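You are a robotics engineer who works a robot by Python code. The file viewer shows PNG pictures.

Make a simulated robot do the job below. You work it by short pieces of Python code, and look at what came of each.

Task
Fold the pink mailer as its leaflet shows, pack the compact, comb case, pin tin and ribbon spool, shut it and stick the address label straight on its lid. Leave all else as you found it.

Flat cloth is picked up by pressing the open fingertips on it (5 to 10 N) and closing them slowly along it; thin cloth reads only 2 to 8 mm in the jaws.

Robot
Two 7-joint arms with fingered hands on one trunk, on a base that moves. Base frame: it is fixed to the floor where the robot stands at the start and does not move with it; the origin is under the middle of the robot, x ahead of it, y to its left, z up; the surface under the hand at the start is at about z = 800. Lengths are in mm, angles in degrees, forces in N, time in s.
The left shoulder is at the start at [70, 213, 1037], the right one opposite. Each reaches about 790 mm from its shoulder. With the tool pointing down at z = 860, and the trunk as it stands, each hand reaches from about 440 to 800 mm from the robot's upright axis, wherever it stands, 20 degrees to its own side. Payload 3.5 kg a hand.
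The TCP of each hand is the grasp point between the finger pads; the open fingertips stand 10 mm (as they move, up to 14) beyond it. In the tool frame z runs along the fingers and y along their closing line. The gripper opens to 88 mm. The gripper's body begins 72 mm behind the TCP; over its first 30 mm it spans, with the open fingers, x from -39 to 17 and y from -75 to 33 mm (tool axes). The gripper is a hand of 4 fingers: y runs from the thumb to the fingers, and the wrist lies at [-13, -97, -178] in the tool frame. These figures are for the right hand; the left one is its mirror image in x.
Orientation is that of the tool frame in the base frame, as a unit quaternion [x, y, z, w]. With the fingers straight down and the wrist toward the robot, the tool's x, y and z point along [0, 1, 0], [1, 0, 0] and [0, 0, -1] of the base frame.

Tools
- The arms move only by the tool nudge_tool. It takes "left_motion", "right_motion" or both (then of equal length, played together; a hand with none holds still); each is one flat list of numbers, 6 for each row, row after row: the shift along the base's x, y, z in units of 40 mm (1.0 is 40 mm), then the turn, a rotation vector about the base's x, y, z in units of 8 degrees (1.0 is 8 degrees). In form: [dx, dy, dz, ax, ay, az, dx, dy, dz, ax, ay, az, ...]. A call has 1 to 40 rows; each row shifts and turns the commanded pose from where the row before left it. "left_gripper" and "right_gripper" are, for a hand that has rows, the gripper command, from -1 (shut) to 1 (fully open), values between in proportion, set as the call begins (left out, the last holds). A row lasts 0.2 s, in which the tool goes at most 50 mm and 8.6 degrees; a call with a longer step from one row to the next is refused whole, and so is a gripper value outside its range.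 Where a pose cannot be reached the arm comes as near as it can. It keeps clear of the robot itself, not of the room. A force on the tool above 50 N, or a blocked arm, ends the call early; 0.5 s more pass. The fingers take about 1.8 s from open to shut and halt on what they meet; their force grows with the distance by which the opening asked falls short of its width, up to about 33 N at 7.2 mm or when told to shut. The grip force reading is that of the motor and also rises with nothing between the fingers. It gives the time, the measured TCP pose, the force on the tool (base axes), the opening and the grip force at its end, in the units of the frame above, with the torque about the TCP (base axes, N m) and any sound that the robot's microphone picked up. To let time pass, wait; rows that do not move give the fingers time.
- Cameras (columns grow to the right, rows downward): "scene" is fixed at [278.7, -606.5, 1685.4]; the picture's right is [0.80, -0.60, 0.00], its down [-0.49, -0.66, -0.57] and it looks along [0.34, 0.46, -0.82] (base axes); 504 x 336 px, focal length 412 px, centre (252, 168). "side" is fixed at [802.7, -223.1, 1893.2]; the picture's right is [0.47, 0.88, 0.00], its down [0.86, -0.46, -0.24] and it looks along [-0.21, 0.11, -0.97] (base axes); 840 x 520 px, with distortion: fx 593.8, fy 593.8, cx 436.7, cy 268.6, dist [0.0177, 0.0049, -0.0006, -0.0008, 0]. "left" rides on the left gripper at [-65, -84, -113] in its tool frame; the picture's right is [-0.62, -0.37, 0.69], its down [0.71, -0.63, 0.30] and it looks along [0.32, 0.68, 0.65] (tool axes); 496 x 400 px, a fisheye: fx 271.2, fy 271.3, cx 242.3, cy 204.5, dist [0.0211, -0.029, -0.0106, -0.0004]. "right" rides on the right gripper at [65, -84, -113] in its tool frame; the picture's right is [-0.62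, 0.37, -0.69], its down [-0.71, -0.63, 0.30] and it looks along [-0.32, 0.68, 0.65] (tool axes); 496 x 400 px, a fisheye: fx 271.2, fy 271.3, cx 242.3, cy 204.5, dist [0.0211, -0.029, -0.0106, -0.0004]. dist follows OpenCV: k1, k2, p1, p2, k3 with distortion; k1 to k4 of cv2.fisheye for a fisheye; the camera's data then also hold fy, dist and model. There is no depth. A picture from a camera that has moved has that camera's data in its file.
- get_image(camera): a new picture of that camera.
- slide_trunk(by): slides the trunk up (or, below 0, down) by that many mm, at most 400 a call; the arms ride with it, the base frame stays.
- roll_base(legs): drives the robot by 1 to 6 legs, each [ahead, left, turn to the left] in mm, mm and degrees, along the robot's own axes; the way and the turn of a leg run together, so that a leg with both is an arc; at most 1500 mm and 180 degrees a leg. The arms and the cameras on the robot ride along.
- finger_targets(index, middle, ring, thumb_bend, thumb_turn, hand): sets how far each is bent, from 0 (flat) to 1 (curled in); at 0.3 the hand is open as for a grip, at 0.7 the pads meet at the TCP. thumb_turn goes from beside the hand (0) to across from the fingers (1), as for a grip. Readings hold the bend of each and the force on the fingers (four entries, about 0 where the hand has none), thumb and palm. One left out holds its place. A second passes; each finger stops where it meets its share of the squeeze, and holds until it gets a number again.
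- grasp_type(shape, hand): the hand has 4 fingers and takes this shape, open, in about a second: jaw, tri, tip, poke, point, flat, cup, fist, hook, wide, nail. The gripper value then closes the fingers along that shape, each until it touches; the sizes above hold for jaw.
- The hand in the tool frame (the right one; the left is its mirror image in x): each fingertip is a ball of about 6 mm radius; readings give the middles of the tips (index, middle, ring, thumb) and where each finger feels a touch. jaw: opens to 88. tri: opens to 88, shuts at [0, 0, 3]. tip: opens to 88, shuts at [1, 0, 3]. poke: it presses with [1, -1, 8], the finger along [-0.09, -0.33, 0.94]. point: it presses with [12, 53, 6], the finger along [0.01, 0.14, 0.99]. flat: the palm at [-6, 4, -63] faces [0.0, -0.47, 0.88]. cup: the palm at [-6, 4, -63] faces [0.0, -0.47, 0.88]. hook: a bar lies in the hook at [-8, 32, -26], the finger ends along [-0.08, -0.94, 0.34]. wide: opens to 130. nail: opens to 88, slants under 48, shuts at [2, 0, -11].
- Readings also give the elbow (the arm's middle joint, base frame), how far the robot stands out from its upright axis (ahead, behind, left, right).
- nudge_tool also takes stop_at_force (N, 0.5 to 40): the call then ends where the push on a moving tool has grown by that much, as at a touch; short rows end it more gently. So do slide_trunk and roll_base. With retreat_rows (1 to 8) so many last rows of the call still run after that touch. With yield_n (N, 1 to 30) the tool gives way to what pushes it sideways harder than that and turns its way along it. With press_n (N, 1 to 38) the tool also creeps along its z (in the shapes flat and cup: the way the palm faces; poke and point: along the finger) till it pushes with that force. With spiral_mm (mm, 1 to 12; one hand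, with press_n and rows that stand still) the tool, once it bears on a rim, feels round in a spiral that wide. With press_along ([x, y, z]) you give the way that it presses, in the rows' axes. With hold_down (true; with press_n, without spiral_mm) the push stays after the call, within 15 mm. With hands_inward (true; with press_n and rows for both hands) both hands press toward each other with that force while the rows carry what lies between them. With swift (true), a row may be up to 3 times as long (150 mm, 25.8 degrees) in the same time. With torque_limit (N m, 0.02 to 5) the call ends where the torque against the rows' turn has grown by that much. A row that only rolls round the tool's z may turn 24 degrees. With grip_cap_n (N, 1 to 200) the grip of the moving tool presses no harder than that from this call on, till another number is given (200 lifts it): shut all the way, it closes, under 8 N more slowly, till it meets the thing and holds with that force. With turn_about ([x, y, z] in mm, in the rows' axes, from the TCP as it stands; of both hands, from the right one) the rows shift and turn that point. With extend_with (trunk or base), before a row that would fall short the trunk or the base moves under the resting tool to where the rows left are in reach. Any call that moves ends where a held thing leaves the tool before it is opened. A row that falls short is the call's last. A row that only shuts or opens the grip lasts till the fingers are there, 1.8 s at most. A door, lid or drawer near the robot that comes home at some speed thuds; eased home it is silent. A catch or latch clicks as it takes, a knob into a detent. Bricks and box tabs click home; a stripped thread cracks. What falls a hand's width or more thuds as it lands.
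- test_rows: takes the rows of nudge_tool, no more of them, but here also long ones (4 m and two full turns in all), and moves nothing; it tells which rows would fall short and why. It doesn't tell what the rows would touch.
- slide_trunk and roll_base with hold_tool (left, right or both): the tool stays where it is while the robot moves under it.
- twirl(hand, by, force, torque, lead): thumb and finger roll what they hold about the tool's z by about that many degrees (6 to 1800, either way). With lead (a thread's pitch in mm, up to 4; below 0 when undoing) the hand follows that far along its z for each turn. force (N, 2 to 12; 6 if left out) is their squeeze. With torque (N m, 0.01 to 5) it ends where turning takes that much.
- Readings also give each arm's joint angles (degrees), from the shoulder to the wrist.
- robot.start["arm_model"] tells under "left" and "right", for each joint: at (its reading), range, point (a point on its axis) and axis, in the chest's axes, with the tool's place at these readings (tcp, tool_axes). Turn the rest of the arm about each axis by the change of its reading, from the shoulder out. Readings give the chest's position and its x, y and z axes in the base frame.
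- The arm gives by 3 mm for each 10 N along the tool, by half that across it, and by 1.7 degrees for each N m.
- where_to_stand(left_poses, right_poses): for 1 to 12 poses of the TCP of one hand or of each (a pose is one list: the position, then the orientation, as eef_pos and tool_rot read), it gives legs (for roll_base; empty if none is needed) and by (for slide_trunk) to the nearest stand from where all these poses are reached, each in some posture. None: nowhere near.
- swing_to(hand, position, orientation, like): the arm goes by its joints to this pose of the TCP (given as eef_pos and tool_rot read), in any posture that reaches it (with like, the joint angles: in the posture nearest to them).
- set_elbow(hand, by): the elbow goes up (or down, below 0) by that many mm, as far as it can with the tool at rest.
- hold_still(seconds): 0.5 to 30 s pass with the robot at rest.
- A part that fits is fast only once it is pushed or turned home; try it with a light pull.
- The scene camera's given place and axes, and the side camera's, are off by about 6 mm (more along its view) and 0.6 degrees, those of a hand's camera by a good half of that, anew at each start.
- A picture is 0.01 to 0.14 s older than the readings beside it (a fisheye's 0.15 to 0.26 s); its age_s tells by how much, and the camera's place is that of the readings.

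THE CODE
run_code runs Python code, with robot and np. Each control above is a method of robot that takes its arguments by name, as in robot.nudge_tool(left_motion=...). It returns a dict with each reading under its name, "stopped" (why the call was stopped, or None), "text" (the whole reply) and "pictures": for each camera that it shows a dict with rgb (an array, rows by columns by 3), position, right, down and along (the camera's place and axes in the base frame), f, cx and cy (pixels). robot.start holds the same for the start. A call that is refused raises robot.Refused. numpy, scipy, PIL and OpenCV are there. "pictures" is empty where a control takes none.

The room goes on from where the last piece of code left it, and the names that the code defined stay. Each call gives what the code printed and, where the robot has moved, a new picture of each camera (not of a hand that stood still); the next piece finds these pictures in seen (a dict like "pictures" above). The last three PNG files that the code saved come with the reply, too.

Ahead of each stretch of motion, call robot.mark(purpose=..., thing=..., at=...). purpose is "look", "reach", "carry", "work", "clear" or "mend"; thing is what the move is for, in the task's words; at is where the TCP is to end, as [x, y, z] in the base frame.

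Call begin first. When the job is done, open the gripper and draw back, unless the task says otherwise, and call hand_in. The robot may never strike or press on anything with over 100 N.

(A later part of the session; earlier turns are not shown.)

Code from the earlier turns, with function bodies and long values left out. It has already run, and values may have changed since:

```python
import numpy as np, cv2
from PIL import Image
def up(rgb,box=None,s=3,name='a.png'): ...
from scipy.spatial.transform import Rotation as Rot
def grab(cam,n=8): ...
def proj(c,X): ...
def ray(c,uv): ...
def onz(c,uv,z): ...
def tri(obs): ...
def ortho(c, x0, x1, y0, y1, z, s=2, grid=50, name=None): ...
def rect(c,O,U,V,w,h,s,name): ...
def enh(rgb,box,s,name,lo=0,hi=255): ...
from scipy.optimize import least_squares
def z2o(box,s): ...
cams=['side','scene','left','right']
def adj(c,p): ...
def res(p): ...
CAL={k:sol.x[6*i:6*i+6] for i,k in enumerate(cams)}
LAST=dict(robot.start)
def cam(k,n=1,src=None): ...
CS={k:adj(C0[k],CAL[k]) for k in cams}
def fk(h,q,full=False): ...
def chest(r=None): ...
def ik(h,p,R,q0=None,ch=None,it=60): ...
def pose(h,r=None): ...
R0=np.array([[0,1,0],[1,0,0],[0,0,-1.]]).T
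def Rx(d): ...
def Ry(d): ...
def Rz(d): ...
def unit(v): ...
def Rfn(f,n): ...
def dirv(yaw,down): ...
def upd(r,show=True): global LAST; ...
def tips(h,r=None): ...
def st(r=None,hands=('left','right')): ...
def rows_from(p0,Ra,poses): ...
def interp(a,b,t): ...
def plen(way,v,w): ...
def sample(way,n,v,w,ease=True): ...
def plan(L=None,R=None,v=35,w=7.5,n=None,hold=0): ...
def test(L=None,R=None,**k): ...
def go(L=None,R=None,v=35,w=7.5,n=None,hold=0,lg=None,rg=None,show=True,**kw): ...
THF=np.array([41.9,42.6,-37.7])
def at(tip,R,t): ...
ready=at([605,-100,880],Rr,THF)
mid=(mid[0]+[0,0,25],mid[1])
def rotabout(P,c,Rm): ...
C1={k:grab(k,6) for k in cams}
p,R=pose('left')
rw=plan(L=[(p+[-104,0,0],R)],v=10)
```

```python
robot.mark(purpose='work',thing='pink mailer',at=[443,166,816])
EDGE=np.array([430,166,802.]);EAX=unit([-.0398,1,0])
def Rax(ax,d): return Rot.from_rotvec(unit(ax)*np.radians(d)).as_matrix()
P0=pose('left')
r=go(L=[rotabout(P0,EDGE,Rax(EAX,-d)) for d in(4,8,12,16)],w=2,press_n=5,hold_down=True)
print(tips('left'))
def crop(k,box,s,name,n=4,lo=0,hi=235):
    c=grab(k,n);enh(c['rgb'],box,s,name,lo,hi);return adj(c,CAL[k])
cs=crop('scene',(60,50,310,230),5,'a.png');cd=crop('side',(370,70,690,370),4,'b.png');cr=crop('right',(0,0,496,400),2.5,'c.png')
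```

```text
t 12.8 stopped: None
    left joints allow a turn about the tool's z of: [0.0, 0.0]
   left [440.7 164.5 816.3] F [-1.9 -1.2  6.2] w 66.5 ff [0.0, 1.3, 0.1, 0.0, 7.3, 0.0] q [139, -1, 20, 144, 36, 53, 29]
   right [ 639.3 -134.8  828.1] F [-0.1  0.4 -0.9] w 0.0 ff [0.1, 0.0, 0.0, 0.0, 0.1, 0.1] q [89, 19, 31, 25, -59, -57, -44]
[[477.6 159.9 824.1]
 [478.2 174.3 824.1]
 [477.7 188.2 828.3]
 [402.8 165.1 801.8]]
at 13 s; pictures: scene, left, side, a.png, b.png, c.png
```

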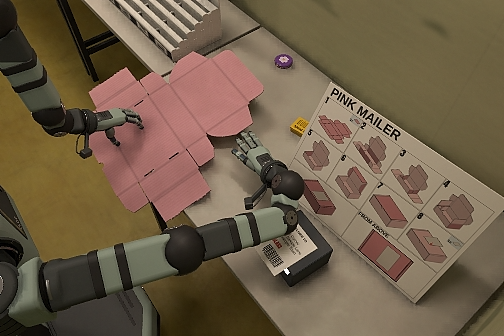

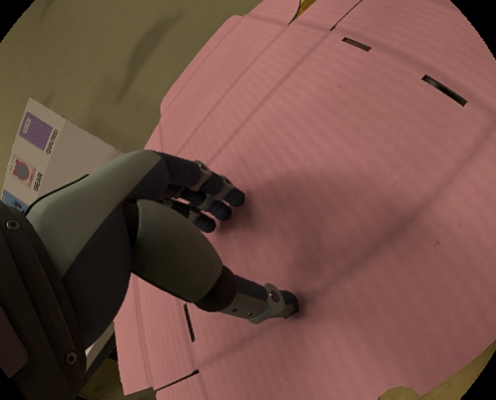

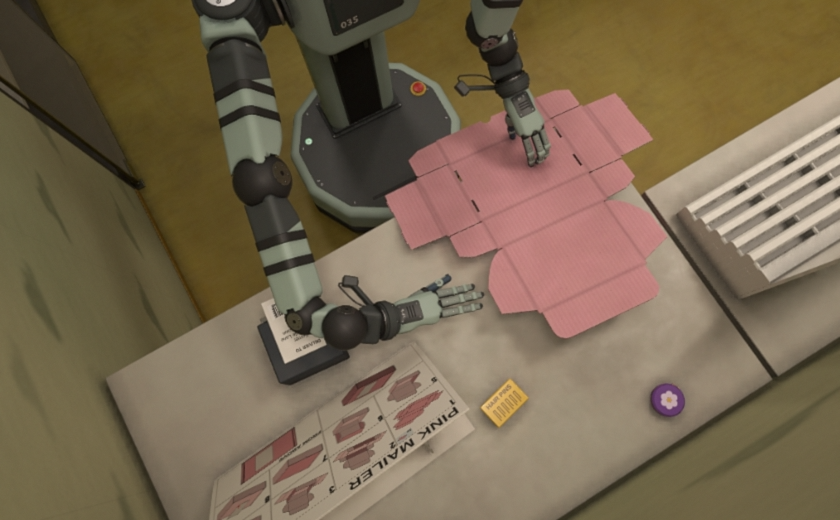

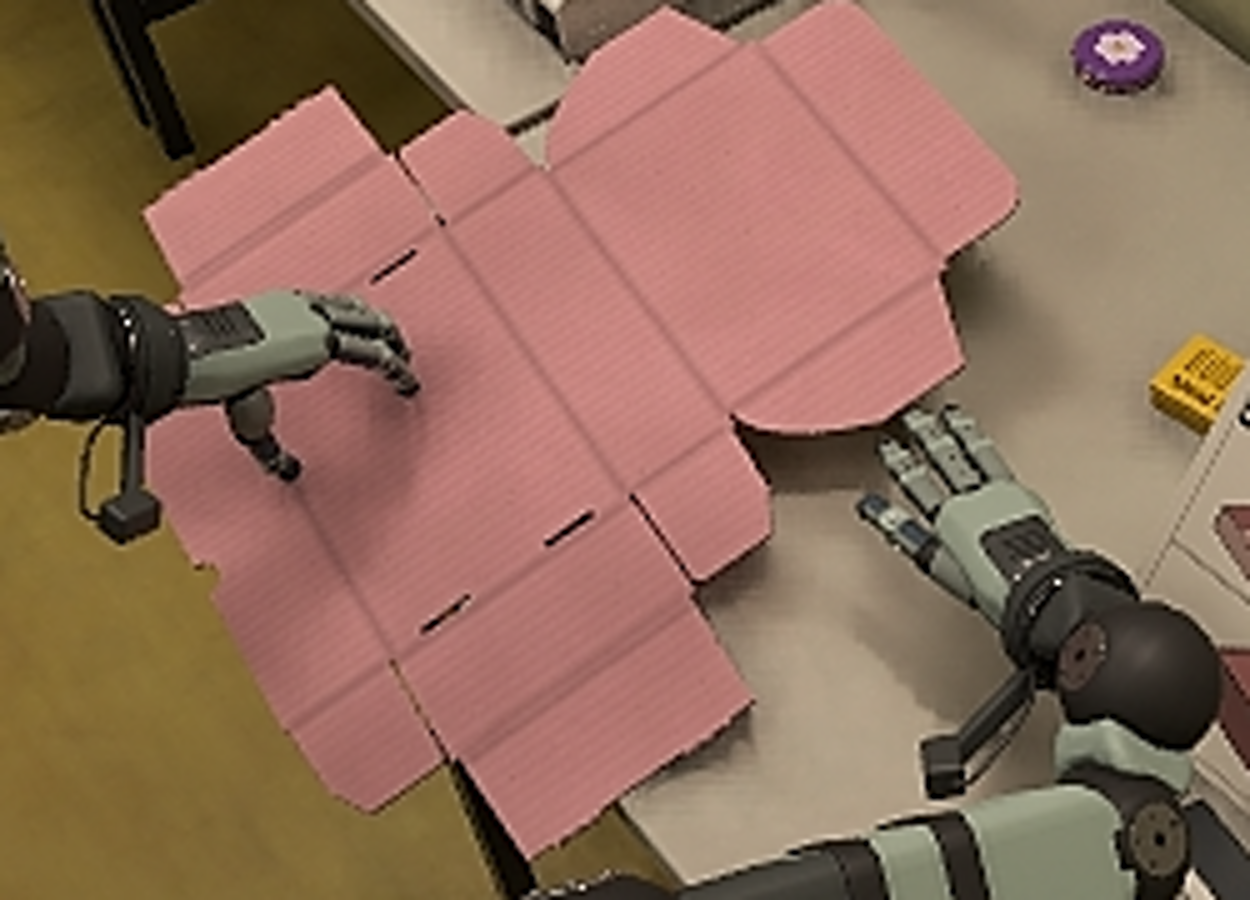

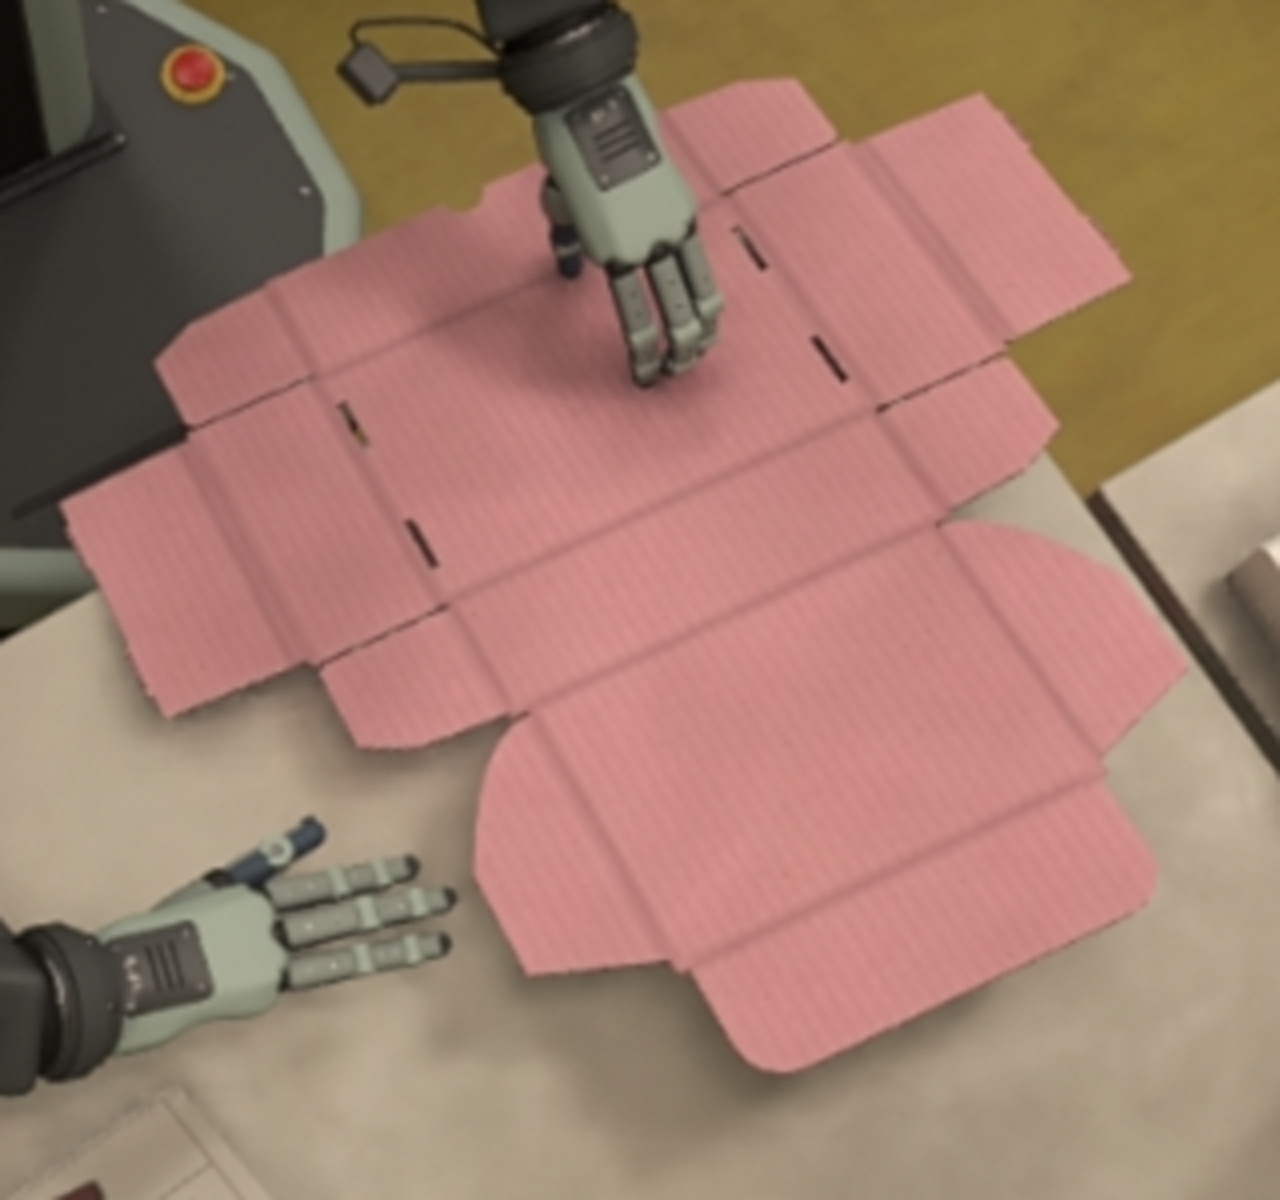

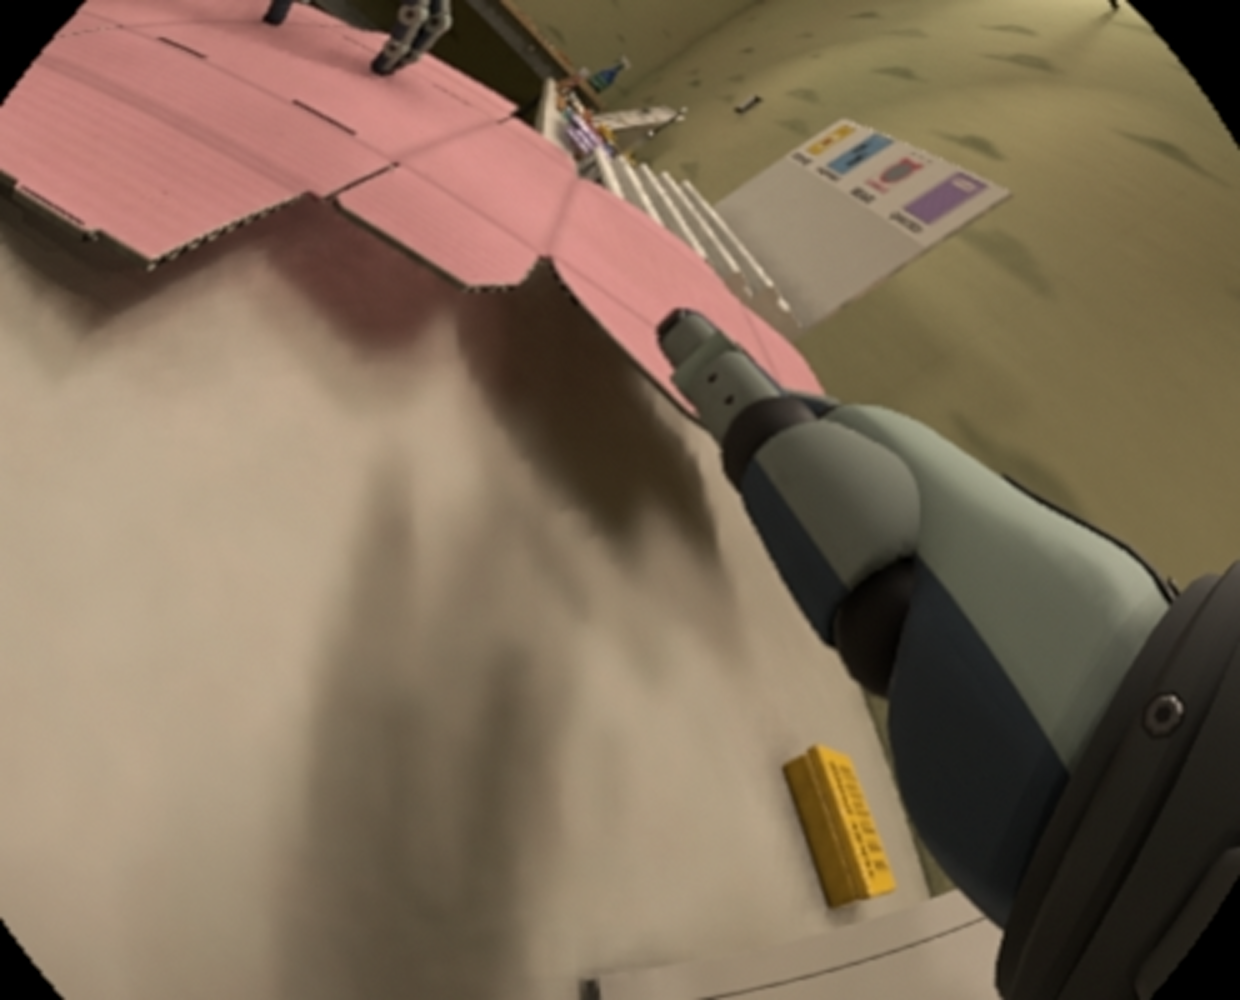

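```python
HX,HY=73.,114.
def T4(R=np.eye(3),t=(0,0,0)):
    M=np.eye(4);M[:3,:3]=R;M[:3,3]=t;return M
# each panel: parent, origin on parent, yaw of its outward u axis, outline (u outward, v along the crease)
def rectp(l,a,b=None): b=a if b is None else b; return [(0,-a),(l,-b),(l,b),(0,a)]
def earp(s): return [(u,s*v) for u,v in [(0,2.5),(66,2.5),(68.5,5),(68.5,49),(45,62),(0,65.5)]]
def dustp(s): return [(u,s*v) for u,v in [(0,1),(12,3),(27,14),(41,31),(51,48),(57.5,63),(57.5,114),(0,136)]]
PAN={'floor':(None,(0,0),0,[(-HX,-HY),(HX,-HY),(HX,HY),(-HX,HY)]),
'F':('floor',(-HX,0),180,rectp(68,112)),'B':('floor',(HX,0),0,rectp(67.5,112)),
'eFL':('F',(0,-112),-90,earp(1)),'eFR':('F',(0,112),90,earp(-1)),
'eBL':('B',(0,112),90,earp(-1)),'eBR':('B',(0,-112),-90,earp(1)),
'lid':('B',(67.5,0),0,rectp(143,104.5)),
'dL':('lid',(0,104.5),90,dustp(-1)),'dR':('lid',(0,-104.5),-90,dustp(1)),
'tuck':('lid',(143,0),0,[(0,-98.5),(46,-98.5),(57,-93),(62,-82),(62,82),(57,93),(46,98.5),(0,98.5)]),
'oL':('floor',(0,HY),90,rectp(67,73)),'sL':('oL',(67,0),0,rectp(8,70)),'iL':('sL',(8,0),0,rectp(65.5,70,67.7)),
'oR':('floor',(0,-HY),-90,rectp(67,73)),'sR':('oR',(67,0),0,rectp(8,70)),'iR':('sR',(8,0),0,rectp(65.5,70,67.7))}
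def frames(S):
    Fm={}
    for k,(par,o,yaw,poly) in PAN.items():
        if par is None: Fm[k]=T4(Rot.from_euler('xyz',[S['rx'],S['ry'],S['yaw']],degrees=True).as_matrix(),(S['x'],S['y'],S['z']))
        else: Fm[k]=Fm[par]@T4(Rz(yaw),(o[0],o[1],0))@T4(Ry(-S[k]))
    return Fm
def W(S,k,u,v,w=0,Fm=None): return ((Fm or frames(S))[k]@np.array([u,v,w,1.]))[:3]
def polys(S):
    Fm=frames(S);return {k:(np.c_[np.array(PAN[k][3]),np.zeros(len(PAN[k][3])),np.ones(len(PAN[k][3]))]@Fm[k].T)[:,:3] for k in PAN}
from matplotlib.path import Path as MPath
```

```text
Traceback (most recent call last):
  File "code15", line 27, in <module>
    from matplotlib.path import Path as MPath
ModuleNotFoundError: No module named 'matplotlib'
at 13 s; pictures: none, as the robot has not moved
```

```python
def inpoly(q,poly):
    x,y=q[:,0],q[:,1];ins=np.zeros(len(q),bool);P_=np.array(poly,float)
    for (x1,y1),(x2,y2) in zip(P_,np.roll(P_,-1,0)):
        if y1==y2: continue
        ins^=((y1>y)!=(y2>y))&(x<(x2-x1)*(y-y1)/(y2-y1)+x1)
    return ins
SMP={}
for k,(par,o,yaw,poly) in PAN.items():
    P_=np.array(poly,float);L=[]
    for i,(p_,q_) in enumerate(zip(P_,np.roll(P_,-1,0))):
        d=np.linalg.norm(q_-p_);n=max(1,int(d/7))
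        for t in (np.arange(n)+.5)/n: L.append(np.r_[p_+(q_-p_)*t,(q_-p_)/d])
    SMP[k]=np.array(L)
def visible(Fm,X,own,cp):
    vis=np.ones(len(X),bool)
    for k in PAN:
        Mi=np.linalg.inv(Fm[k]);a_=X@Mi[:3,:3].T+Mi[:3,3];b_=Mi[:3,:3]@cp+Mi[:3,3]
        cr=(a_[:,2]*b_[2]<0)&(np.abs(a_[:,2])>.7)&(own!=k)
        t=a_[:,2]/(a_[:,2]-b_[2]+1e-12);q=a_+(b_-a_)*t[:,None]
        vis&=~(cr&inpoly(q,PAN[k][3]))
    return vis
OWN=np.concatenate([[k]*len(SMP[k]) for k in PAN])
def spts(Fm,d=0):
    return np.concatenate([(SMP[k][:,:2]+d*SMP[k][:,2:])@Fm[k][:3,:2].T+Fm[k][:3,3] for k in PAN])
def pinkness(rgb):
    a=rgb.astype(np.float32)+4;return (a[...,0]-a[...,1])/(a[...,0]+a[...,1])+0.7*(a[...,2]-a[...,1])/(a[...,2]+a[...,1])
def fit(S,cs,free,rad=(10,6,3,2),verbose=True,wpri=.02):
    S=dict(S);S0=dict(S)
    pre=[(pinkness(c['rgb']),c['rgb'].astype(np.float32)) for c in cs]
    for R_ in rad:
        Fm=frames(S);X=spts(Fm);X2=spts(Fm,1);M=[]
        for c,(pk,im) in zip(cs,pre):
            uv=proj(c,X);t=proj(c,X2)-uv;tl=np.linalg.norm(t,axis=1);t/=tl[:,None]+1e-9;nn=np.c_[-t[:,1],t[:,0]]
            h,w=pk.shape;ok=visible(Fm,X,OWN,c['position'])&(uv[:,0]>4)&(uv[:,0]<w-5)&(uv[:,1]>4)&(uv[:,1]<h-5)&(tl>.08)
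            if c.get('model')=='fisheye': ok&=np.hypot(uv[:,0]-c['cx'],uv[:,1]-c['cy'])<270
            idx=np.where(ok)[0]
            if not len(idx): continue
            ss=np.arange(-R_-2,R_+2.01,.25);pp=(uv[idx,None]+ss[None,:,None]*nn[idx,None]).astype(np.float32)
            pr=cv2.remap(pk,pp[...,0],pp[...,1],cv2.INTER_LINEAR,borderMode=cv2.BORDER_REPLICATE)
            pi=cv2.remap(im,pp[...,0],pp[...,1],cv2.INTER_LINEAR,borderMode=cv2.BORDER_REPLICATE)
            g=np.abs(pr[:,8:]-pr[:,:-8])[:,4:-4];A_,B_=pr[:,:-16],pr[:,16:]
            gi=np.abs(pi[:,8:,0]-pi[:,:-8,0])[:,4:-4]/(pi[:,8:,0]+pi[:,:-8,0]+10)[:,4:-4]
            both=(A_>.11)&(B_>.11);one=(np.maximum(A_,B_)>.11)&~both
            step=np.abs(pi[:,16:,0]-pi[:,:-16,0])/(pi[:,16:,0]+pi[:,:-16,0]+10)
            sc_=np.where(one,g/.05,0)+np.where(both,np.minimum(gi,step)/.035,0)
            s2=ss[8:-8];j=np.argmax(sc_*np.exp(-.5*(s2/(R_*.9))**2),1);good=sc_[np.arange(len(j)),j]>1
            idx=idx[good];M.append((c,idx,uv[idx]+s2[j[good],None]*nn[idx],nn[idx]))
        def rs(p):
            S_=dict(S);S_.update(zip(free,p));X=spts(frames(S_))
            return np.concatenate([((proj(c,X[i])-q)*n).sum(1) for c,i,q,n in M]+[wpri*(p-[S0[k] for k in free])])
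        so=least_squares(rs,[S[k] for k in free],loss='cauchy',f_scale=max(.7,R_/4),max_nfev=12)
        S.update(zip(free,map(float,so.x)))
    if verbose: print({k:round(S[k],1) for k in free},'n',[len(m[1]) for m in M],'med',round(float(np.median(np.abs(so.fun))),2))
    return S
def over(S,c,box=None,s=3,gain=1.1):
    h,w=c['rgb'].shape[:2]
    Fm=frames(S);X=spts(Fm);vis=visible(Fm,X,OWN,c['position']);uv=proj(c,X)
    if box is None:
        if c.get('model')=='fisheye': box=(0,0,w,h)
        else: box=(int(max(0,uv[:,0].min()-25)),int(max(0,uv[:,1].min()-25)),int(min(w,uv[:,0].max()+25)),int(min(h,uv[:,1].max()+25)))
    if s>20: s=s/max(box[2]-box[0],box[3]-box[1])
    im=cv2.resize(c['rgb'][box[1]:box[3],box[0]:box[2]],None,fx=s,fy=s,interpolation=cv2.INTER_CUBIC)
    im=np.clip(im*float(gain),0,255).astype(np.uint8)
    for q in (uv[vis]-box[:2]+.5)*s-.5:
        if np.all(np.abs(q)<5000): cv2.circle(im,(int(round(q[0])),int(round(q[1]))),1,(0,255,255),-1)
    return im
def sheet(ims,name='a.png'):
    H=max(i.shape[0] for i in ims);Image.fromarray(np.concatenate([np.pad(i,((0,H-i.shape[0]),(0,4),(0,0))) for i in ims],1)).save(name)
def look(n=4,ks=cams): return {k:cam(k,n) for k in ks}
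S={k:0. for k in PAN if k!='floor'};S.update(x=472.,y=136.,z=815.,rx=0.,ry=-16.,yaw=-3.,B=-3.,lid=-2.)
V=look()
S=fit(S,list(V.values()),['x','y','z','rx','ry','yaw','B','lid','tuck','F','oL','oR'])
sheet([over(S,V['side'],s=800),over(S,V['scene'],s=800)],'a.png');sheet([over(S,V['right'],s=800),over(S,V['left'],s=800)],'b.png')
for k,u,v in [('B',0,-112),('lid',0,-104),('lid',30,-90),('dR',57,63),('dR',57,114),('eBR',68,49),('tuck',62,0)]: print(k,u,v,W(S,k,u,v))
```

```text
{'x': 471.0, 'y': 134.3, 'z': 817.0, 'rx': 2.3, 'ry': -15.3, 'yaw': -4.1, 'B': -2.0, 'lid': 0.8, 'tuck': -1.0, 'F': 4.4, 'oL': 1.1, 'oR': -0.0} n [634, 874, 289, 408] med 0.67
B 0 -112 [534.5  17.7 831.8]
lid 0 -104 [600.5  21.1 847.7]
lid 30 -90 [630.4  33.  855.6]
dR 57 63 [658.  -40.5 860.9]
dR 57 114 [707.4 -44.  873.4]
eBR 68 49 [578.  -53.5 840.5]
tuck 62 0 [805.3 111.  901. ]
at 13 s; pictures: a.png, b.png
```

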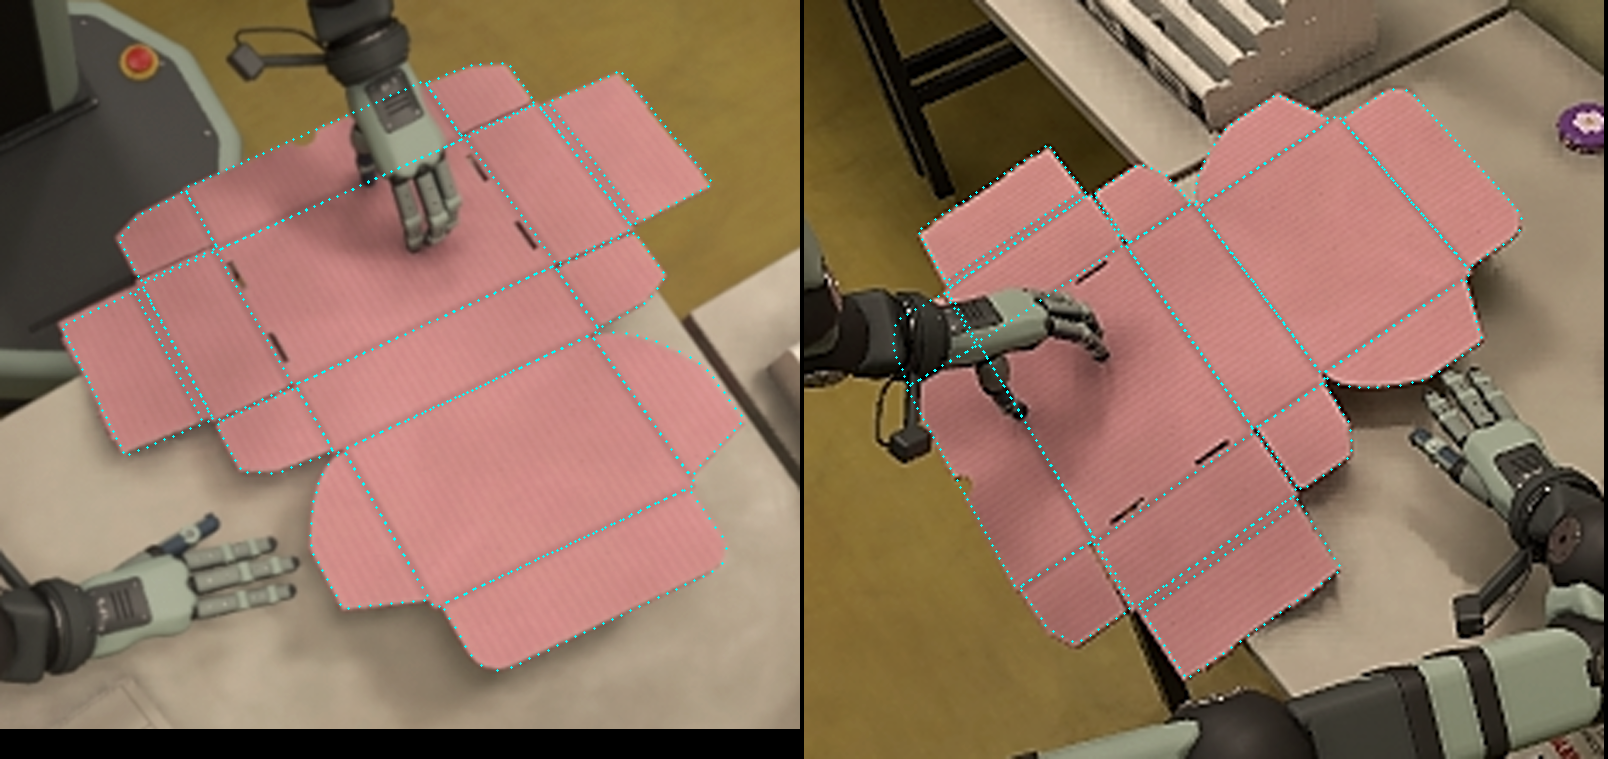

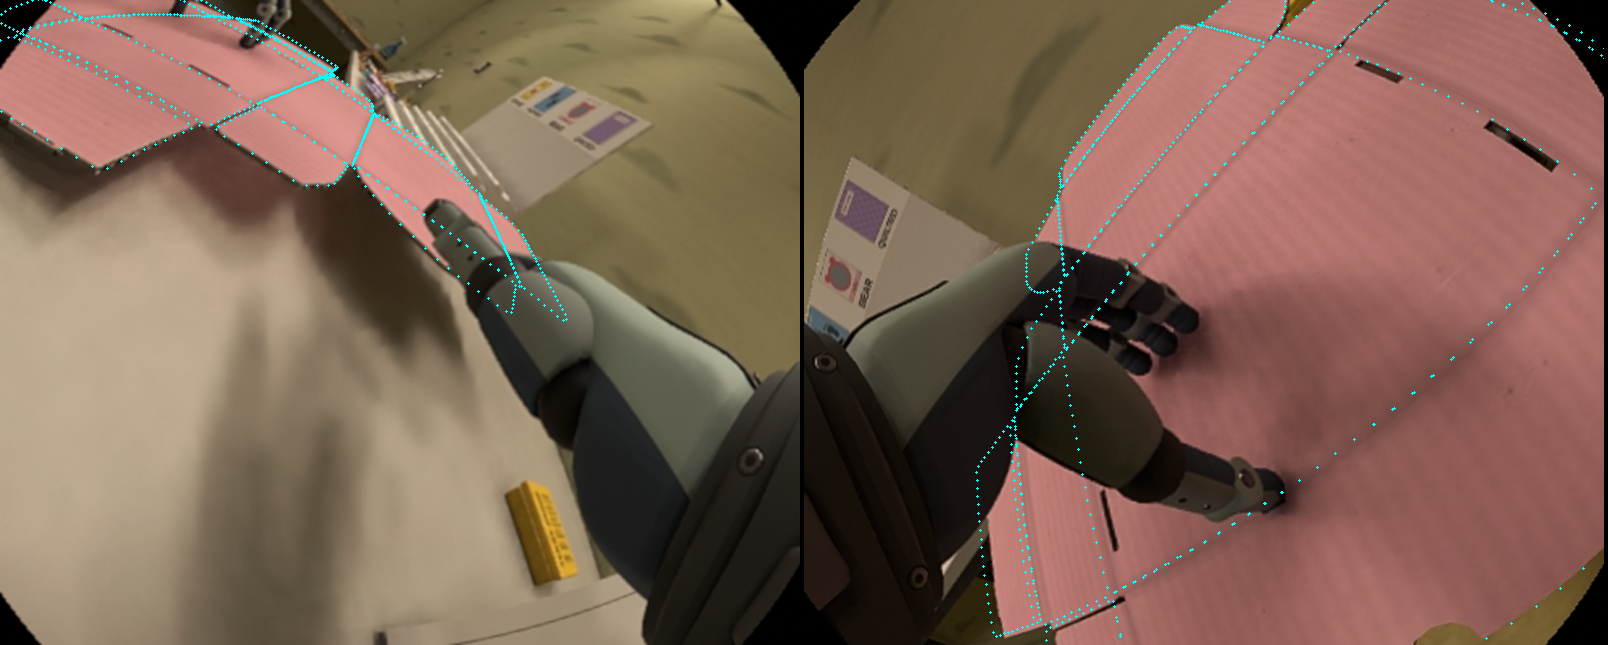

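```python
CAMT={'right':np.array([65,-84,-113.]),'left':np.array([-65,-84,-113.])};WRT={'right':np.array([-12.6,-97,-178.]),'left':np.array([12.6,-97,-178.])}
def Rhand(yaw,down,roll=0):
    f=dirv(yaw,down);return Rax(f,roll)@Rfn(f,[0,0,-1])
def info(h,P):
    p,R=P;t=np.array(LAST[h+'_fingertips'])
    print('tcp',p.round(),'cam',(p+R@CAMT[h]).round(),'wrist',(p+R@WRT[h]).round(),'tips',(p+t@R.T).round().tolist(),'ik',[round(x,1) for x in ik(h,p,R)[1:3]])
Ra=Rhand(78,10);Rb=Rhand(78,4,12)
way=[at([612,-95,828],Ra,THF),at([620,-60,824],Ra,THF),at([622,38,824],Ra,THF),at([620,40,848],Rb,THF)]
for P in way: info('right',P)
```

```text
tcp [ 648. -129.  777.] cam [ 559. -232.  852.] wrist [ 628. -284.  908.] tips [[652.0, -62.0, 822.0], [672.0, -55.0, 825.0], [690.0, -67.0, 826.0], [620.0, -92.0, 831.0]] ik [np.float64(0.1), np.float64(0.0)]
tcp [656. -94. 773.] cam [ 567. -197.  848.] wrist [ 636. -249.  904.] tips [[660.0, -27.0, 818.0], [680.0, -20.0, 821.0], [698.0, -32.0, 822.0], [628.0, -57.0, 827.0]] ik [np.float64(0.0), np.float64(0.0)]
tcp [658.   4. 773.] cam [569. -99. 848.] wrist [ 638. -151.  904.] tips [[662.0, 71.0, 818.0], [682.0, 78.0, 821.0], [700.0, 66.0, 822.0], [630.0, 41.0, 827.0]] ik [np.float64(0.1), np.float64(0.0)]
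tcp [645.  13. 787.] cam [567. -99. 861.] wrist [ 642. -158.  896.] tips [[659.0, 73.0, 840.0], [680.0, 80.0, 839.0], [697.0, 67.0, 835.0], [628.0, 42.0, 850.0]] ik [np.float64(0.1), np.float64(0.0)]
at 13 s; pictures: none, as the robot has not moved
```

```python
print(LAST['right_fingertips'],LAST['right_bend'])
THF=np.array(LAST['right_fingertips'][3])
Ra=Rhand(80,9);Rb=Rhand(80,4,12)
way=[at([614,-95,830],Ra,THF),at([622,-60,826],Ra,THF),at([624,38,826],Ra,THF),at([622,40,850],Rb,THF)]
for P in way: info('right',P)
```

```text
[[9.9, 78.4, -17.1], [-8.6, 89.6, -15.6], [-28.4, 82.1, -19.5], [34.8, 48.1, -39.0]] [0.02, 0.0, 0.0, 0.7, 0.0]
tcp [ 643. -130.  776.] cam [ 558. -238.  848.] wrist [ 628. -288.  903.] tips [[645.0, -64.0, 821.0], [665.0, -56.0, 824.0], [683.0, -68.0, 825.0], [614.0, -95.0, 830.0]] ik [np.float64(0.2), np.float64(0.0)]
tcp [651. -95. 772.] cam [ 566. -203.  844.] wrist [ 636. -253.  899.] tips [[653.0, -29.0, 817.0], [673.0, -21.0, 820.0], [691.0, -33.0, 821.0], [622.0, -60.0, 826.0]] ik [np.float64(0.1), np.float64(0.0)]
tcp [653.   3. 772.] cam [ 568. -105.  844.] wrist [ 638. -155.  899.] tips [[655.0, 69.0, 817.0], [675.0, 77.0, 820.0], [693.0, 65.0, 821.0], [624.0, 38.0, 826.0]] ik [np.float64(0.2), np.float64(0.0)]
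tcp [639.  11. 787.] cam [ 566. -103.  861.] wrist [ 643. -160.  896.] tips [[652.0, 72.0, 839.0], [672.0, 79.0, 839.0], [690.0, 67.0, 835.0], [622.0, 40.0, 850.0]] ik [np.float64(0.3), np.float64(0.1)]
at 13 s; pictures: none, as the robot has not moved
```

```python
robot.mark(purpose='reach',thing='pink mailer',at=way[-1][0].round().tolist())
r=go(R=way,v=22)
print(tips('right'))
robot.mark(purpose='work',thing='pink mailer',at=[446,166,811])
P1=pose('left')
r=go(L=[rotabout(P1,EDGE,Rax(EAX,d)) for d in(4,8,12,16,18)],w=2.5,press_n=6)
print(tips('left'))
```

```text
t 13.9 stopped: stopped in row 4 (right hand): the arm was blocked (forearm on something outside); the commanded pose is now the measured one
    right joints allow a turn about the tool's z of: [0.0, 0.0] | the right forearm leant on something, up to 52 N | hardest press of base, trunk or arm so far: 51 N | stops so far: 1 | stopped in row 4 (right hand): the arm was blocked (forearm on something outside); the commanded pose is now the measured one
   left [437.9 165.2 815.5] F [-1.2  0.4  4.5] w 62.9 ff [0.0, 0.4, 0.1, 0.0, 5.4, 0.0] q [139, -1, 20, 144, 36, 53, 30]
   right [ 651.  -142.1  816.7] F [ 0.4 -0.6 -0.1] w 0.0 ff [0.1, 0.0, 0.0, 0.0, 0.0, 0.0] q [85, 19, 41, 21, -49, -63, -55]
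[[ 652.5  -74.9  865.8]
 [ 673.4  -68.4  865.9]
 [ 691.   -80.8  867.3]
 [ 621.  -105.7  869.8]]
t 16.2 stopped: None
    left joints allow a turn about the tool's z of: [200.0, -220.0] | the right forearm leant on something, up to 8 N | hardest press of base, trunk or arm so far: 51 N | stops so far: 1
   left [445.2 166.6 811.1] F [0.2 0.5 4.5] w 64.2 ff [0.1, 5.1, 0.1, 0.1, 0.0, 0.0] q [144, 12, 20, 134, 25, 24, 6]
   right [ 650.5 -140.9  816.7] F [0.3 0.5 0.4] w 0.0 ff [0.0, 0.0, 0.1, 0.0, 0.0, 0.0] q [85, 19, 41, 21, -49, -63, -55]
[[482.7 162.1 807.7]
 [482.8 176.1 807.6]
 [484.1 190.4 811.4]
 [406.3 166.8 809.3]]
at 16 s; hardest press of base, trunk or arm so far: 51 N; pictures: scene, right, left, side
```

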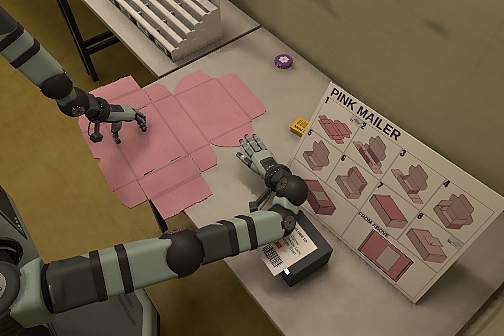

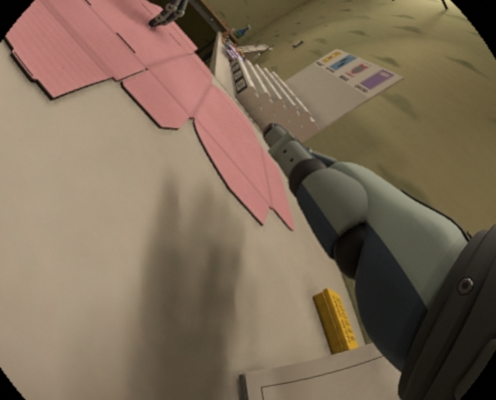

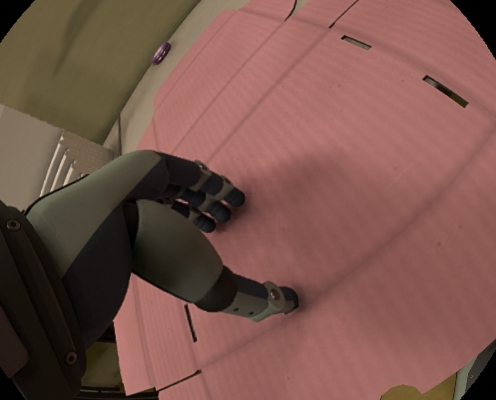

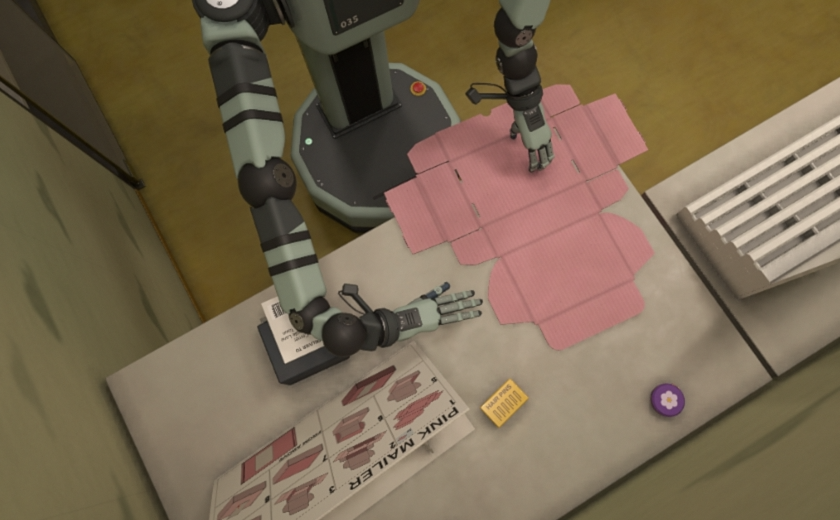

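```python
cp,cR=chest();P_,R_,pts,axs=fk('right',LAST['right_joint angles'],True);print(pts@cR.T+cp, P_@cR.T+cp, LAST['right_elbow'],cp)
V=look(6)
def dots(c,X,box,s):
    im=cv2.resize(c['rgb'][box[1]:box[3],box[0]:box[2]],None,fx=s,fy=s,interpolation=cv2.INTER_CUBIC)
    for q in (proj(c,X)-box[:2]+.5)*s-.5: cv2.circle(im,(int(q[0]),int(q[1])),3,(0,255,255),-1)
    return im
LAB=np.array([[498.7,-328.7,877.1],[494.1,-404.4,876.8],[612.4,-335.4,877.4],[608,-411.9,876.4]])
X=np.r_[pts@cR.T+cp,LAB]
sheet([dots(V['side'],X,(200,130,400,400),4),dots(CS['side'],LAB,(240,130,370,400),4)],'a.png')
sheet([dots(V['scene'],X,(150,130,350,300),5),dots(CS['scene'],LAB,(240,130,350,300),5)],'b.png')
```

```text
[[  69.  -144.8 1035.2]
 [  69.  -212.3 1035.2]
 [ 152.1 -241.6 1027.4]
 [ 350.5 -291.9  987.2]
 [ 562.1 -330.3  926.8]
 [ 623.1 -295.3  943.9]
 [ 633.9 -249.1  916.1]] [ 647.9 -139.3  816.6] [350.9, -292.0, 990.1] [   1.6    0.3 1035. ]
at 16 s; hardest press of base, trunk or arm so far: 51 N; pictures: a.png, b.png
```

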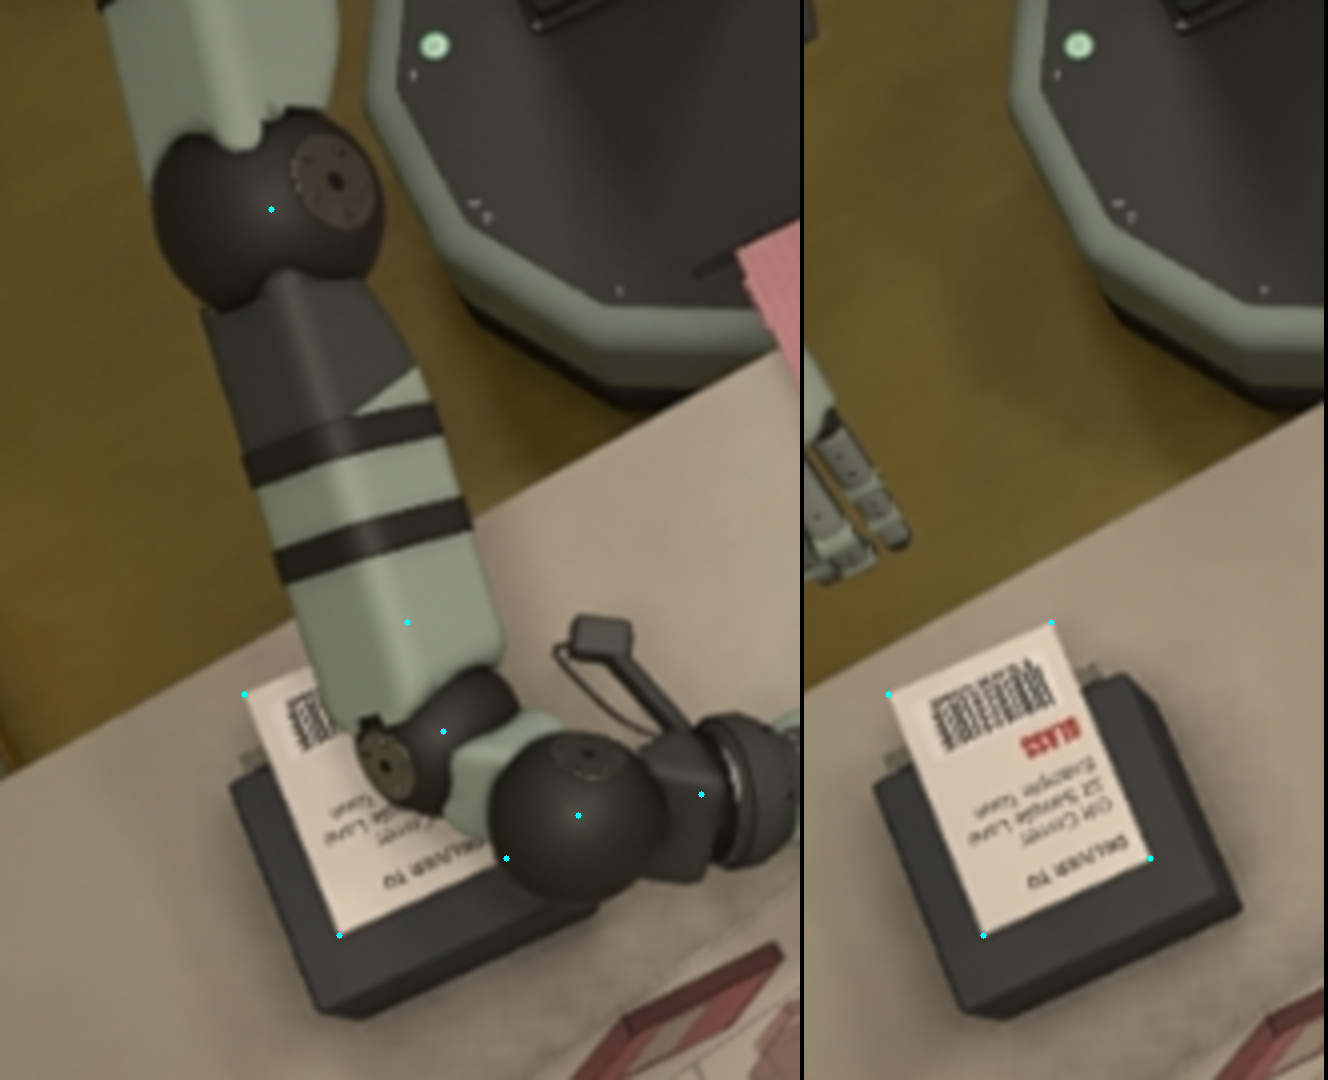

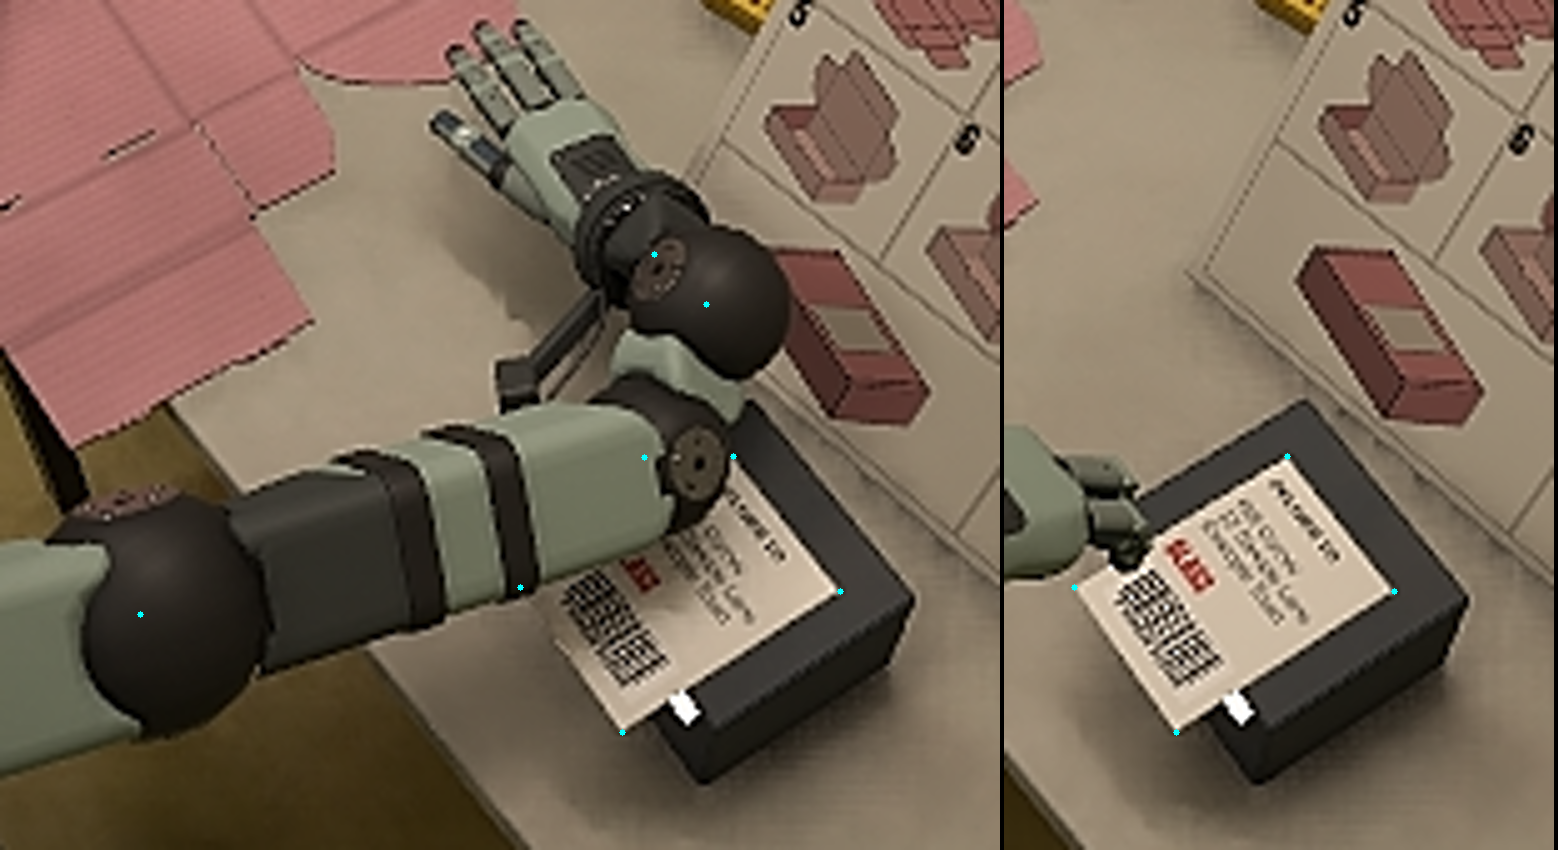

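```python
def boxsd(X,c,hs,R=np.eye(3)):
    q=np.abs((X-np.array(c,float))@R)-np.array(hs,float);return np.linalg.norm(np.maximum(q,0),axis=-1)+np.minimum(q.max(-1),0)
LU=unit(np.array([716-668.8,-601.6+192.6,0]));LV=unit(np.array([818.6,-182.8,1063.])-[671.2,-200.5,803.2]);LV=unit(LV-LU*(LV@LU));LR=np.stack([LU,LV,np.cross(LU,LV)],1)
LO=np.array([671.2,-200.5,803.2])
ENV={'table':lambda X:boxsd(X,(765,-195,787),(320,515,15),Rz(2.28)),
'disp':lambda X:boxsd(X,(577,-372,840),(66,62,38),Rz(-3.3)),
'label':lambda X:boxsd(X,(553,-370,877),(57,38,1),Rz(-3.3)),
'leaflet':lambda X:np.minimum(boxsd(X,LO+210*LU+150*LV,(210,150,4),LR),boxsd(X,(790,-395,880),(90,150,1),Rz(6.5))+1e3),
'display':lambda X:boxsd(X,(850,660,880),(165,300,80),Rz(2.3)),
'table2':lambda X:boxsd(X,(850,830,787),(240,500,15),Rz(2.3))}
def seg(a,b,r,n=None):
    n=n or max(2,int(np.linalg.norm(b-a)/15)+1);return np.c_[np.linspace(a,b,n),np.full(n,r) if np.isscalar(r) else np.linspace(r[0],r[1],n)]
def armballs(pts):
    return np.r_[seg(pts[2],pts[3],55),seg(pts[3],pts[4],51),seg(pts[4],pts[5],(42,38)),seg(pts[5],pts[6],(38,35))]
def handballs(h,P,tp=None):
    p,R=P;m=np.array([1 if h=='right' else -1,1,1.]);tp=np.array(LAST[h+'_fingertips'] if tp is None else tp,float)
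    A=lambda *v:np.array(v,float)*m
    B=[seg(A(-12.6,-64,-134),A(-12.6,-52,-118),34),seg(A(0,-35,-106),A(4,10,-72),17),seg(A(-22,-35,-106),A(-24,10,-72),17),
       seg(A(20,-62,-125),A(65,-84,-113),7),seg(A(65,-84,-113),A(66,-90,-119),17)]
    for t,mc in zip(tp[:3],[A(10,22,-62),A(-9,24,-60),A(-28,22,-62)]):
        d=t-mc;L=np.linalg.norm(d);hh=np.sqrt(max(0,41.5**2-(L/2)**2));nn=unit(np.cross(d,[1,0,0]));nn=nn if nn@[0,.9,-.3]>0 else -nn
        k=(t+mc)/2+nn*hh;B+=[seg(mc,k,8),seg(k,t,(8,6),6)]
    tb=A(3,-35,-85);B+=[seg(tb,tb+(tp[3]-tb)*.45,(17,12)),seg(tb+(tp[3]-tb)*.45,tp[3],(9,6),6)]
    B=np.concatenate(B);B[:,:3]=p+B[:,:3]@R.T;return B
def swivel(h,q,P,d,ch=None):
    q=np.array(q,float)
    for i in range(int(abs(d)/3)):
        P_,Rt,pts,axs=fk(h,q,True);J=np.r_[np.cross(axs,P_-pts).T/200,axs.T];nv=np.linalg.svd(J)[2][-1];nv=nv*np.sign(nv[2]+1e-9)
        q=ik(h,*P,q0=q+3*np.sign(d)*nv,ch=ch,it=5)[0]
    return q
def check(L=None,R=None,sw=(0,),step=25,ch=None,verbose=True,q0=None,start=None):
    out={}
    for h,Wy in(('left',L),('right',R)):
        if not Wy: continue
        way=[(start or {}).get(h,pose(h))]+[(np.array(p,float),Rm) for p,Rm in Wy];n=int(plen(way,step,6).sum())+2
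        q=(q0 or {}).get(h,LAST[h+'_joint angles']);best={};worst=(0,0,0)
        for i,P in enumerate(sample(way,n,step,6,False)):
            q,e,ea,pts=ik(h,*P,q0=q,ch=ch)
            if e+3*ea>worst[0]+3*worst[1]: worst=(e,ea,i/n)
            Bs={'hand':handballs(h,P),'arm':np.concatenate([armballs(pts if s==0 else ik(h,*P,q0=swivel(h,q,P,s,ch),ch=ch)[3]) for s in sw])}
            for part,B in Bs.items():
                for k,f in ENV.items():
                    d=(f(B[:,:3])-B[:,3]).min()
                    if d<best.get((part,k),(45,))[0]: best[(part,k)]=(round(d),round((i+1)/n,2))
        if verbose: print(h,'ik err',np.round(worst,1),'q',q.round().astype(int).tolist(),'clear',best)
        out[h]=(q,best)
    return out
_go=go
def go(*a,ok=False,**k):
    r=_go(*a,**k)
    if (r.get('stopped') and not ok and 'stop_at_force' not in k) or 'leant' in r['text'] and not ok: raise RuntimeError('stopped: '+str(r.get('stopped')))
    return r
THF=np.array(LAST['right_fingertips'][3]);MID=np.array(LAST['right_fingertips'][1])
check(R=[pose('right')])
way=[at([664,-66,850],Rhand(74,30),MID),at([668,-45,832],Rhand(75,27),MID),at([671,-10,820],Rhand(77,19),MID),at([673,35,818],Rhand(78,12),MID),at([624,38,826],Rhand(80,9),THF),at([622,40,850],Rhand(80,4,12),THF)]
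check(R=way[:1],sw=(0,-15,15));check(R=way[1:],sw=(0,-15,15),start={'right':way[0]});check(R=way[1:],start={'right':way[0]})
for P in way: info('right',P)
```

```text
right ik err [0. 0. 0.] q [84, 19, 44, 20, -46, -65, -58] clear {('hand', 'disp'): (39, 0.5), ('hand', 'leaflet'): (33, 1.0), ('arm', 'disp'): (-2, 0.5), ('arm', 'label'): (-1, 1.0)}
right ik err [0.  0.  0.2] q [97, 11, -2, 21, -69, -48, -21] clear {('hand', 'leaflet'): (38, 0.2), ('arm', 'disp'): (6, 0.2), ('arm', 'label'): (6, 0.2), ('hand', 'table'): (42, 1.0)}
right ik err [0.6 0.2 0.9] q [79, 0, 66, 11, 0, -69, -85] clear {('hand', 'table'): (10, 0.55), ('arm', 'disp'): (11, 0.36), ('arm', 'label'): (29, 0.36), ('hand', 'leaflet'): (40, 0.36), ('arm', 'leaflet'): (39, 1.0), ('arm', 'table'): (35, 0.82)}
right ik err [0.6 0.2 0.9] q [79, 0, 66, 11, 0, -69, -85] clear {('hand', 'table'): (10, 0.55), ('hand', 'leaflet'): (40, 0.36), ('arm', 'disp'): (16, 0.36), ('arm', 'label'): (32, 0.36), ('arm', 'leaflet'): (39, 1.0), ('arm', 'table'): (35, 0.82)}
tcp [ 631. -149.  832.] cam [ 545. -215.  943.] wrist [ 615. -250. 1008.] tips [[644.0, -70.0, 855.0], [664.0, -66.0, 850.0], [681.0, -79.0, 854.0], [611.0, -94.0, 872.0]] ik [np.float64(0.0), np.float64(0.0)]
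tcp [ 637. -128.  809.] cam [ 550. -200.  916.] wrist [ 620. -238.  979.] tips [[648.0, -49.0, 837.0], [668.0, -45.0, 832.0], [685.0, -58.0, 835.0], [615.0, -75.0, 852.0]] ik [np.float64(0.0), np.float64(0.0)]
tcp [644. -90. 785.] cam [ 556. -179.  878.] wrist [ 626. -223.  938.] tips [[651.0, -15.0, 823.0], [671.0, -10.0, 820.0], [688.0, -22.0, 822.0], [618.0, -45.0, 834.0]] ik [np.float64(0.1), np.float64(0.0)]
tcp [648. -41. 773.] cam [ 560. -142.  852.] wrist [ 629. -191.  909.] tips [[653.0, 29.0, 820.0], [673.0, 35.0, 818.0], [691.0, 23.0, 819.0], [621.0, -2.0, 826.0]] ik [np.float64(0.2), np.float64(0.0)]
tcp [653.   3. 772.] cam [ 568. -105.  844.] wrist [ 638. -155.  899.] tips [[655.0, 70.0, 822.0], [675.0, 77.0, 820.0], [693.0, 65.0, 821.0], [624.0, 38.0, 826.0]] ik [np.float64(0.1), np.float64(0.0)]
tcp [639.  11. 787.] cam [ 566. -103.  861.] wrist [ 643. -160.  896.] tips [[653.0, 72.0, 844.0], [672.0, 79.0, 839.0], [690.0, 67.0, 835.0], [622.0, 40.0, 850.0]] ik [np.float64(0.6), np.float64(0.2)]
at 16 s; hardest press of base, trunk or arm so far: 51 N; pictures: none, as the robot has not moved
```

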